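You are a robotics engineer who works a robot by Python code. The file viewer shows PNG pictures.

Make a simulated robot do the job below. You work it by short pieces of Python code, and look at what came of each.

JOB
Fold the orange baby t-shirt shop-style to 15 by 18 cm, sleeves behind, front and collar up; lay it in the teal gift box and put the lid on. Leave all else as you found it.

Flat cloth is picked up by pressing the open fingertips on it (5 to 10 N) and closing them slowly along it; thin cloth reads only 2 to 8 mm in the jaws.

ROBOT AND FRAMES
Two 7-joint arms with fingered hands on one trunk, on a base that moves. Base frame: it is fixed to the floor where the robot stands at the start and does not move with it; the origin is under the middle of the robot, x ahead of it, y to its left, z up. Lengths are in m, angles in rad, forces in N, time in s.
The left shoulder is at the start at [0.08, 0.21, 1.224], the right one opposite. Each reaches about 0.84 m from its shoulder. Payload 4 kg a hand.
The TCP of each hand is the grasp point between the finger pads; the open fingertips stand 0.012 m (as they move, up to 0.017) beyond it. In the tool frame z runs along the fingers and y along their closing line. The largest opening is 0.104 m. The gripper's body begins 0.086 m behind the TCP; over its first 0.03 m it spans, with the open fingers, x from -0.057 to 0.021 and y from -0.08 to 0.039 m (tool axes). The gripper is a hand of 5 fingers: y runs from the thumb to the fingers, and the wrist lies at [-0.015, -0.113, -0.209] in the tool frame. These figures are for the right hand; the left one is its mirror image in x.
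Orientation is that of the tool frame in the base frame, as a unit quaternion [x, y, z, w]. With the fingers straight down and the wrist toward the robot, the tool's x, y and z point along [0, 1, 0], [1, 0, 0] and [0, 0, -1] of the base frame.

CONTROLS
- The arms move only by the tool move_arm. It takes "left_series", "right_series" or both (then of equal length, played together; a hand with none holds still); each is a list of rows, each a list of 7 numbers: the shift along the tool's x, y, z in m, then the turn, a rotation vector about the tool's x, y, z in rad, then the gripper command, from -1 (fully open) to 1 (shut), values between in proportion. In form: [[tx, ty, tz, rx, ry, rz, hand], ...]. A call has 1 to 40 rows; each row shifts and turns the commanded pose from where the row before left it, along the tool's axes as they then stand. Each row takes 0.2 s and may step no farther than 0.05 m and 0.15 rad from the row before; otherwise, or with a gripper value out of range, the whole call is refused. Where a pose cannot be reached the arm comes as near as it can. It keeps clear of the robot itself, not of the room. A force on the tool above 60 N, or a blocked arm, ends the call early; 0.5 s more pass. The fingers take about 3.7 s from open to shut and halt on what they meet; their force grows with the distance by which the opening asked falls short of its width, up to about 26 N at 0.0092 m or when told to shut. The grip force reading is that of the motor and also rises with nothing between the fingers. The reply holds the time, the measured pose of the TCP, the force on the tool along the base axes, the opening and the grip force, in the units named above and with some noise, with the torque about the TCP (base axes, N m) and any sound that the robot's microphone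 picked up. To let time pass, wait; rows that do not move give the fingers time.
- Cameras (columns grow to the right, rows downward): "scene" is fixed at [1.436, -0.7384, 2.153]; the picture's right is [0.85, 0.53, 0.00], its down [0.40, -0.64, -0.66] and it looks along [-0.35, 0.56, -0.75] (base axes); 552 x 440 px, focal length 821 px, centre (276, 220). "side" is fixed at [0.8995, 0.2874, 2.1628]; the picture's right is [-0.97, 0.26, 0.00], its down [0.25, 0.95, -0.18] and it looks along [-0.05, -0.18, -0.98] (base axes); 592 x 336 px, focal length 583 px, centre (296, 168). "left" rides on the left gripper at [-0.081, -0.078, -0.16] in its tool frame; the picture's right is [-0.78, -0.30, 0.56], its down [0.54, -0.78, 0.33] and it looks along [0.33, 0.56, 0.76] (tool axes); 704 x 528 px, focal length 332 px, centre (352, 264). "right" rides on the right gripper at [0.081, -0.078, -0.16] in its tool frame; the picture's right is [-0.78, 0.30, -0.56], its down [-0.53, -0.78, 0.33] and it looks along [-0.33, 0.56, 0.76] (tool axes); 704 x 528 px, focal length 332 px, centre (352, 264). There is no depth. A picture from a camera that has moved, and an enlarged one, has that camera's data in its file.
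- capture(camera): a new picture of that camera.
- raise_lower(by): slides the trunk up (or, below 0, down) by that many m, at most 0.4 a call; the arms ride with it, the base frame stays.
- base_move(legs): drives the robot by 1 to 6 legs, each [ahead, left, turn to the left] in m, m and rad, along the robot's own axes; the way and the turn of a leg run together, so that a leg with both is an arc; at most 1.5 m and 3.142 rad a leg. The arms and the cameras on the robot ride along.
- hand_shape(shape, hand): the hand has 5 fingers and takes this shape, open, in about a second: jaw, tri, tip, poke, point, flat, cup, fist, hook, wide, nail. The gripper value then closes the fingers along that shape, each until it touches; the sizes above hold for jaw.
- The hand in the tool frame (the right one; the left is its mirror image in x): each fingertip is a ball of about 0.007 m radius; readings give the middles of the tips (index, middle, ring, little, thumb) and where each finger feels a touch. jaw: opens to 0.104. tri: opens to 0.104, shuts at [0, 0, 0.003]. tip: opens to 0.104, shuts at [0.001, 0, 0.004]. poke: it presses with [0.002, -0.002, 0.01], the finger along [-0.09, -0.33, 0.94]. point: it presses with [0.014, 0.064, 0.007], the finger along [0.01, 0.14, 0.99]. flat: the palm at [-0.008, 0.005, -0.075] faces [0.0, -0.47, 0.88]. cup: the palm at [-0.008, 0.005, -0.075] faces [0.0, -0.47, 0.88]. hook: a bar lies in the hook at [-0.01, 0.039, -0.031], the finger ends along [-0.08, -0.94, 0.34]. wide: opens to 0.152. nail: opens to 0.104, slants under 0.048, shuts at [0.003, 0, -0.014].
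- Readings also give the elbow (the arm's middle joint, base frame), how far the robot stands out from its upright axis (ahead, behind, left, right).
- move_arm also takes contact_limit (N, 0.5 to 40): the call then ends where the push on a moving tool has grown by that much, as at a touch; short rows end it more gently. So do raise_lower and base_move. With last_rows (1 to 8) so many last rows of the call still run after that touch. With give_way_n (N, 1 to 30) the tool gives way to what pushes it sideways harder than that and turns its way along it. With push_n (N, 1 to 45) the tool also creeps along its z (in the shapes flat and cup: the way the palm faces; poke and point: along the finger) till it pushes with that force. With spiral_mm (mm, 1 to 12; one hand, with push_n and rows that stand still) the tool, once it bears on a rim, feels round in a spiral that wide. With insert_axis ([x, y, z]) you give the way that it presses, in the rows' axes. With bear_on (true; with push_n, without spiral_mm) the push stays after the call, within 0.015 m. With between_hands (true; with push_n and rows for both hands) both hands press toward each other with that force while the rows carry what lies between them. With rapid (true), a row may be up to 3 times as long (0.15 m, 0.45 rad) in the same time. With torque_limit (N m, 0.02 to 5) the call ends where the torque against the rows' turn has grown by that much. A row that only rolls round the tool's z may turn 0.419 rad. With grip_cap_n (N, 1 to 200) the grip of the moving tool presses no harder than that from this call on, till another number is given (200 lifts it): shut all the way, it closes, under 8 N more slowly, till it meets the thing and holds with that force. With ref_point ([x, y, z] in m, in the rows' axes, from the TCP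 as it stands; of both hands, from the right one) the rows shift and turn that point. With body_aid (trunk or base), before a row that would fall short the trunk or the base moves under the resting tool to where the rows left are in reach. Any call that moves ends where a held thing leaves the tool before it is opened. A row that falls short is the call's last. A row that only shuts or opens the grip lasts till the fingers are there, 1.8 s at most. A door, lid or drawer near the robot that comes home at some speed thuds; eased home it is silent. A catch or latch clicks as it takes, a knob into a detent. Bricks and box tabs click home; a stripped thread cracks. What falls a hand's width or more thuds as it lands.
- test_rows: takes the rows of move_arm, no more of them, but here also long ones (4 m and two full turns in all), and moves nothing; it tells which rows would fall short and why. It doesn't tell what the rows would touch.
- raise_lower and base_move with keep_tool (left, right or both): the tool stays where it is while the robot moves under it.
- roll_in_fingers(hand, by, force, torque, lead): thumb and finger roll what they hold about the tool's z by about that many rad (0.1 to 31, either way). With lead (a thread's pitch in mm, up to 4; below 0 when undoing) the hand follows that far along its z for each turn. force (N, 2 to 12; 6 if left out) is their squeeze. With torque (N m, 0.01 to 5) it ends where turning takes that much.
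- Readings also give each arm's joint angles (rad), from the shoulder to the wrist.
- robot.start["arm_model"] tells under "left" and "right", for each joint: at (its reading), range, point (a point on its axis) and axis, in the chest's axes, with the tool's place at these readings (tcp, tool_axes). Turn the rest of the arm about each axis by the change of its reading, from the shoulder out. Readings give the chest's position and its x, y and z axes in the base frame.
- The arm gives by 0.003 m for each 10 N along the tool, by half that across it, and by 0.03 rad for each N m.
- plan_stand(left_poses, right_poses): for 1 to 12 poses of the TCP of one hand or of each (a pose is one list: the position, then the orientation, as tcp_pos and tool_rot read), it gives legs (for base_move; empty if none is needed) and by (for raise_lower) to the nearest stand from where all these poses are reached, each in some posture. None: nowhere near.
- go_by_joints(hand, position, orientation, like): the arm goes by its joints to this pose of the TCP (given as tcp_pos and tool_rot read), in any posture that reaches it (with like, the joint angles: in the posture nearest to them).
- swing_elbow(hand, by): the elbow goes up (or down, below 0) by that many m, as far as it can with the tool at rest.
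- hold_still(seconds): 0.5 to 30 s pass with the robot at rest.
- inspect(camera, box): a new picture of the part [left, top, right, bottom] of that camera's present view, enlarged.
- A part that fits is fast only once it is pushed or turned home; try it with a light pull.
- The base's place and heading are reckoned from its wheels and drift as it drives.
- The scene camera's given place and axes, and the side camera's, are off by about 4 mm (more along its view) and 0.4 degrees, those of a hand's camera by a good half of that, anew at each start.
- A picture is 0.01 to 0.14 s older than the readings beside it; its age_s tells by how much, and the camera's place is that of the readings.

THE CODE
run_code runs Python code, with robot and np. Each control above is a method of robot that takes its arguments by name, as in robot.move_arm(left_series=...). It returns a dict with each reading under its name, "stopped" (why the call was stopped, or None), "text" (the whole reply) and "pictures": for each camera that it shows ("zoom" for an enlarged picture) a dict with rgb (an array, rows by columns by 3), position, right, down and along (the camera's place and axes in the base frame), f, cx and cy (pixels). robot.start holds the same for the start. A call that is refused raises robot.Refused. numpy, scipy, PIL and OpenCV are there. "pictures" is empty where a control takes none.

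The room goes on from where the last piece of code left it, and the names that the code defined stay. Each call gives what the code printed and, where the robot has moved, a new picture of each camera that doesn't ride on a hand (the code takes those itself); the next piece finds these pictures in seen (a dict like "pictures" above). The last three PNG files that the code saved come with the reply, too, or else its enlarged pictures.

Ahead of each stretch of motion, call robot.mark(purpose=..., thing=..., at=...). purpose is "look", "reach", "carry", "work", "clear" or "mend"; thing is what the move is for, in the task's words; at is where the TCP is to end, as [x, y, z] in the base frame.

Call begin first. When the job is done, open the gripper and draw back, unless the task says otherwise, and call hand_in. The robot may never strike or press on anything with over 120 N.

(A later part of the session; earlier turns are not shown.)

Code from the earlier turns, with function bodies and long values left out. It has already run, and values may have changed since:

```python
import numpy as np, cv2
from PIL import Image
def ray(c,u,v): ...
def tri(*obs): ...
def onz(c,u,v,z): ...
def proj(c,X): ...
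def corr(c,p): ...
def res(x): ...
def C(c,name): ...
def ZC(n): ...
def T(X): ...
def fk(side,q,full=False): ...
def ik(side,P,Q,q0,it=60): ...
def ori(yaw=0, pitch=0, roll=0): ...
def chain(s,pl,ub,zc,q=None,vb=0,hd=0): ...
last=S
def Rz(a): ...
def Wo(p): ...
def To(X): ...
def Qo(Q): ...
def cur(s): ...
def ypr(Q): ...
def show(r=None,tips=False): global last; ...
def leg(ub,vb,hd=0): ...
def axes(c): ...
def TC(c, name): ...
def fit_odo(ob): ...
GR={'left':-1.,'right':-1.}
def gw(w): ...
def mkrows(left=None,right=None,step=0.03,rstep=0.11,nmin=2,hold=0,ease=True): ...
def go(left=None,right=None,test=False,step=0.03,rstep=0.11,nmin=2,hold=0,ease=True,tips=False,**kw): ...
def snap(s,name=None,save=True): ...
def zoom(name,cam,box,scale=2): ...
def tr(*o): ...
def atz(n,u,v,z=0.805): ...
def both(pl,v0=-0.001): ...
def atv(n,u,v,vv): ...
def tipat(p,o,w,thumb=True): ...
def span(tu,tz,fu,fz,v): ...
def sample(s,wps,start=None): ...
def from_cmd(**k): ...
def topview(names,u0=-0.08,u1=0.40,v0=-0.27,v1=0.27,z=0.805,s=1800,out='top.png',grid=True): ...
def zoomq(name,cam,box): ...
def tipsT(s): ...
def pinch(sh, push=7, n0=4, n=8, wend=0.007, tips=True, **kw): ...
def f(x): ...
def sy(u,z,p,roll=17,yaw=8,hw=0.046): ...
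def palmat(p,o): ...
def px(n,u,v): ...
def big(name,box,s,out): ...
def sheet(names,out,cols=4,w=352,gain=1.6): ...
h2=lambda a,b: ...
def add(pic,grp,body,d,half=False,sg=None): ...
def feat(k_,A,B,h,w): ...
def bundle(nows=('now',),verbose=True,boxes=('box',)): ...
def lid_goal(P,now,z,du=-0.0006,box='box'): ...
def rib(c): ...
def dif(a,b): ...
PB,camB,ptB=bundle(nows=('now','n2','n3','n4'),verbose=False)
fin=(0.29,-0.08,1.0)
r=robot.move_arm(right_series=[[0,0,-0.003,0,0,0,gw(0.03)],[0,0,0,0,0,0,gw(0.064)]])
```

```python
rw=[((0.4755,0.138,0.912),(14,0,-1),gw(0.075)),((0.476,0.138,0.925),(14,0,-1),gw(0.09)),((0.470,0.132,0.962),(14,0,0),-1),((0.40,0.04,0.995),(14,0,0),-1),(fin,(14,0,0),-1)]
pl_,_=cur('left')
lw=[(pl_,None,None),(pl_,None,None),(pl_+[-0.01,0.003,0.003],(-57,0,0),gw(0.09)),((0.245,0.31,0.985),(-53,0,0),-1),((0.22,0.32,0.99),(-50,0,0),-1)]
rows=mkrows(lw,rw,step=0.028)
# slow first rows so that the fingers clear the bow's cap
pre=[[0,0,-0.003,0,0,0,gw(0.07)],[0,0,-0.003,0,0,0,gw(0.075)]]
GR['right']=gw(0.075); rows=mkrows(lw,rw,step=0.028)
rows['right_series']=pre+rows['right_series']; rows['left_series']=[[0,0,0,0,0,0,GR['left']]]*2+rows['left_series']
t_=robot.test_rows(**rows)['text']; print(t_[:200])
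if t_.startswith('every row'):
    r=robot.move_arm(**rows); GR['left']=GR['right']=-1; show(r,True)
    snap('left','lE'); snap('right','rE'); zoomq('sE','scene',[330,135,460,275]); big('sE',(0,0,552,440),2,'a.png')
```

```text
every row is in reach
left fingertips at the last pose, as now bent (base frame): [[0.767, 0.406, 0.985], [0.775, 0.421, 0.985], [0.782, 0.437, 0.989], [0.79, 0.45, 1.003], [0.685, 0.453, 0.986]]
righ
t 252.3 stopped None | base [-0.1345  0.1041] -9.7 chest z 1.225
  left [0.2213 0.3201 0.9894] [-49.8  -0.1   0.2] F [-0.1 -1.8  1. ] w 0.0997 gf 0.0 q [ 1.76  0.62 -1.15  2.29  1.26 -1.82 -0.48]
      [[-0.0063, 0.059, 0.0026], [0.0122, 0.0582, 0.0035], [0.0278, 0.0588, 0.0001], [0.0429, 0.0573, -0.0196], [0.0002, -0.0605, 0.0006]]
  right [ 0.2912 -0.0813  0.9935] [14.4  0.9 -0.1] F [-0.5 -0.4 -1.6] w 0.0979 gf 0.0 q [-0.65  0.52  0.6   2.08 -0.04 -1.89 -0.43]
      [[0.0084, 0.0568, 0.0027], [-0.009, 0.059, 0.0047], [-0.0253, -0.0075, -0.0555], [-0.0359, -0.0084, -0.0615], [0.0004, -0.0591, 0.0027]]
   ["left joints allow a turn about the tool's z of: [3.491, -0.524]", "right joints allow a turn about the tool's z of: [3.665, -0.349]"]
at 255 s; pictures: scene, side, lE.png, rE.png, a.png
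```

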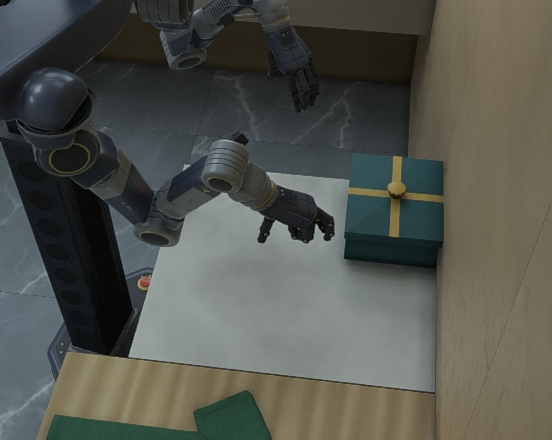

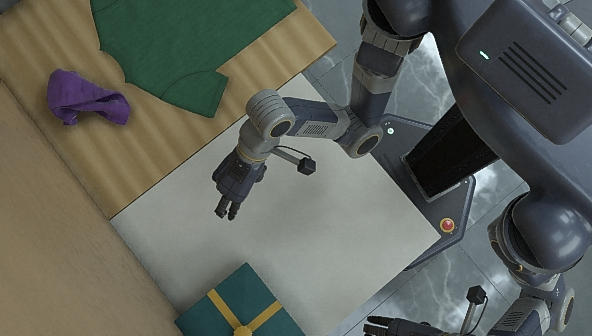

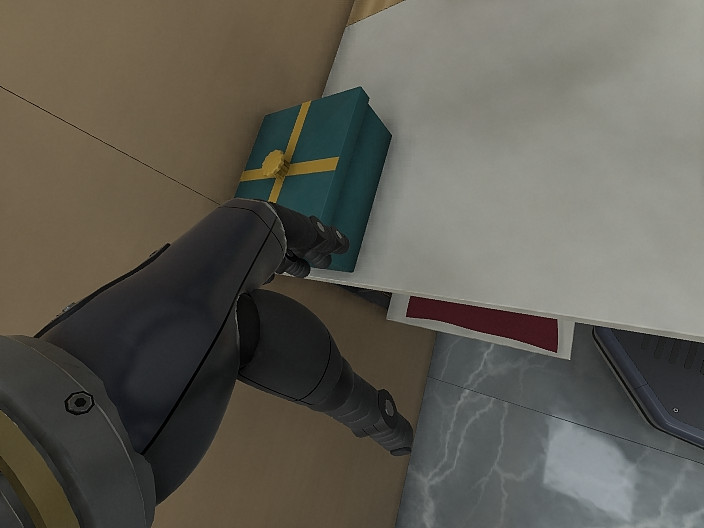

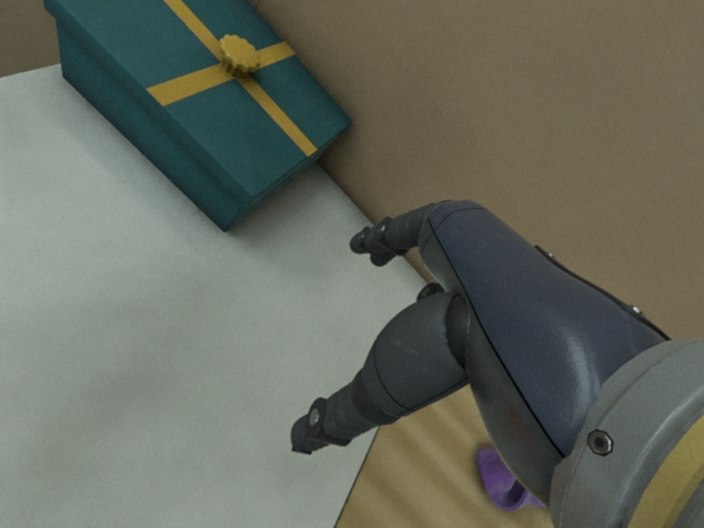

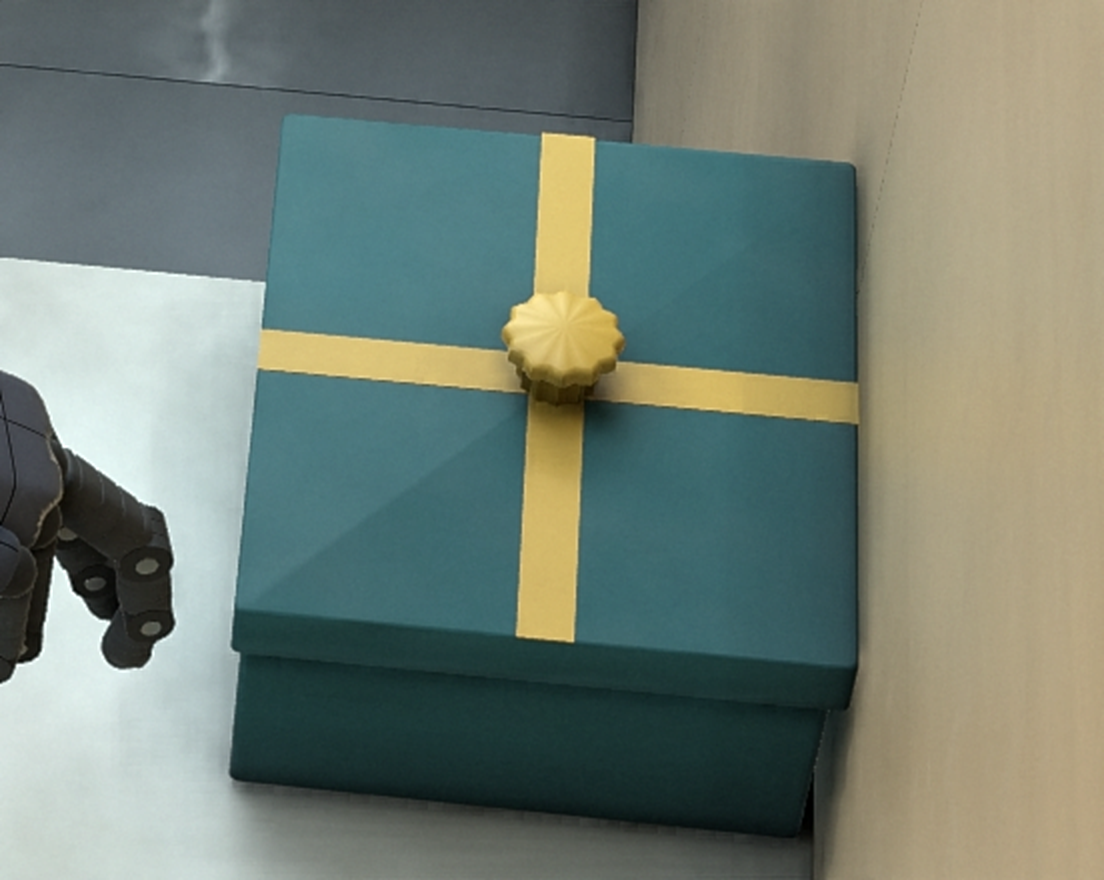

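```python
P0=robot.start['pictures']
Image.fromarray(np.hstack([P0['scene']['rgb'],seen['scene']['rgb']])).save('a.png')
Image.fromarray(np.hstack([P0['side']['rgb'],seen['side']['rgb']])).save('b.png')
```

```text
at 255 s; pictures: a.png, b.png
```

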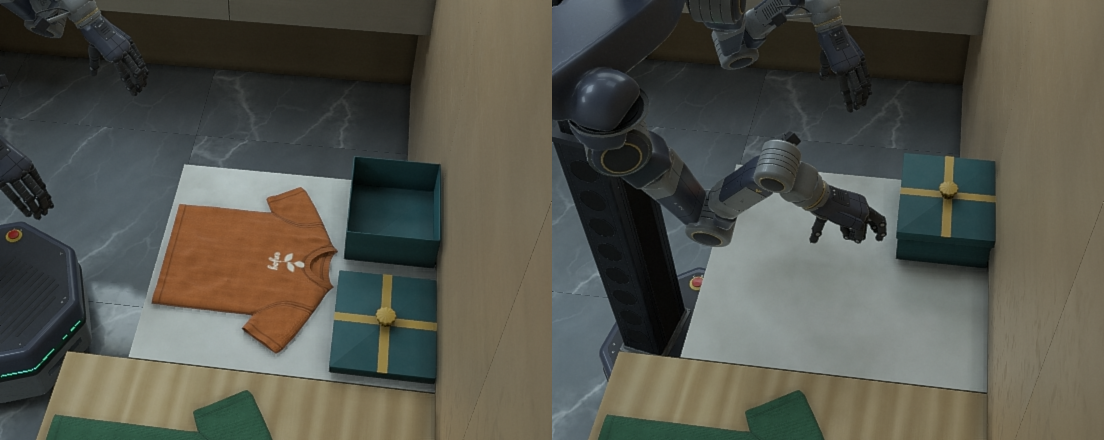

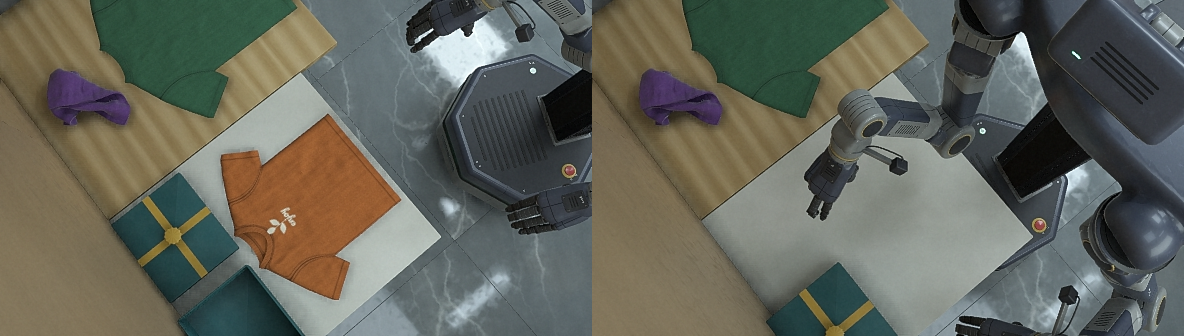

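Request:
hand_in()

```text
Handed in.
```

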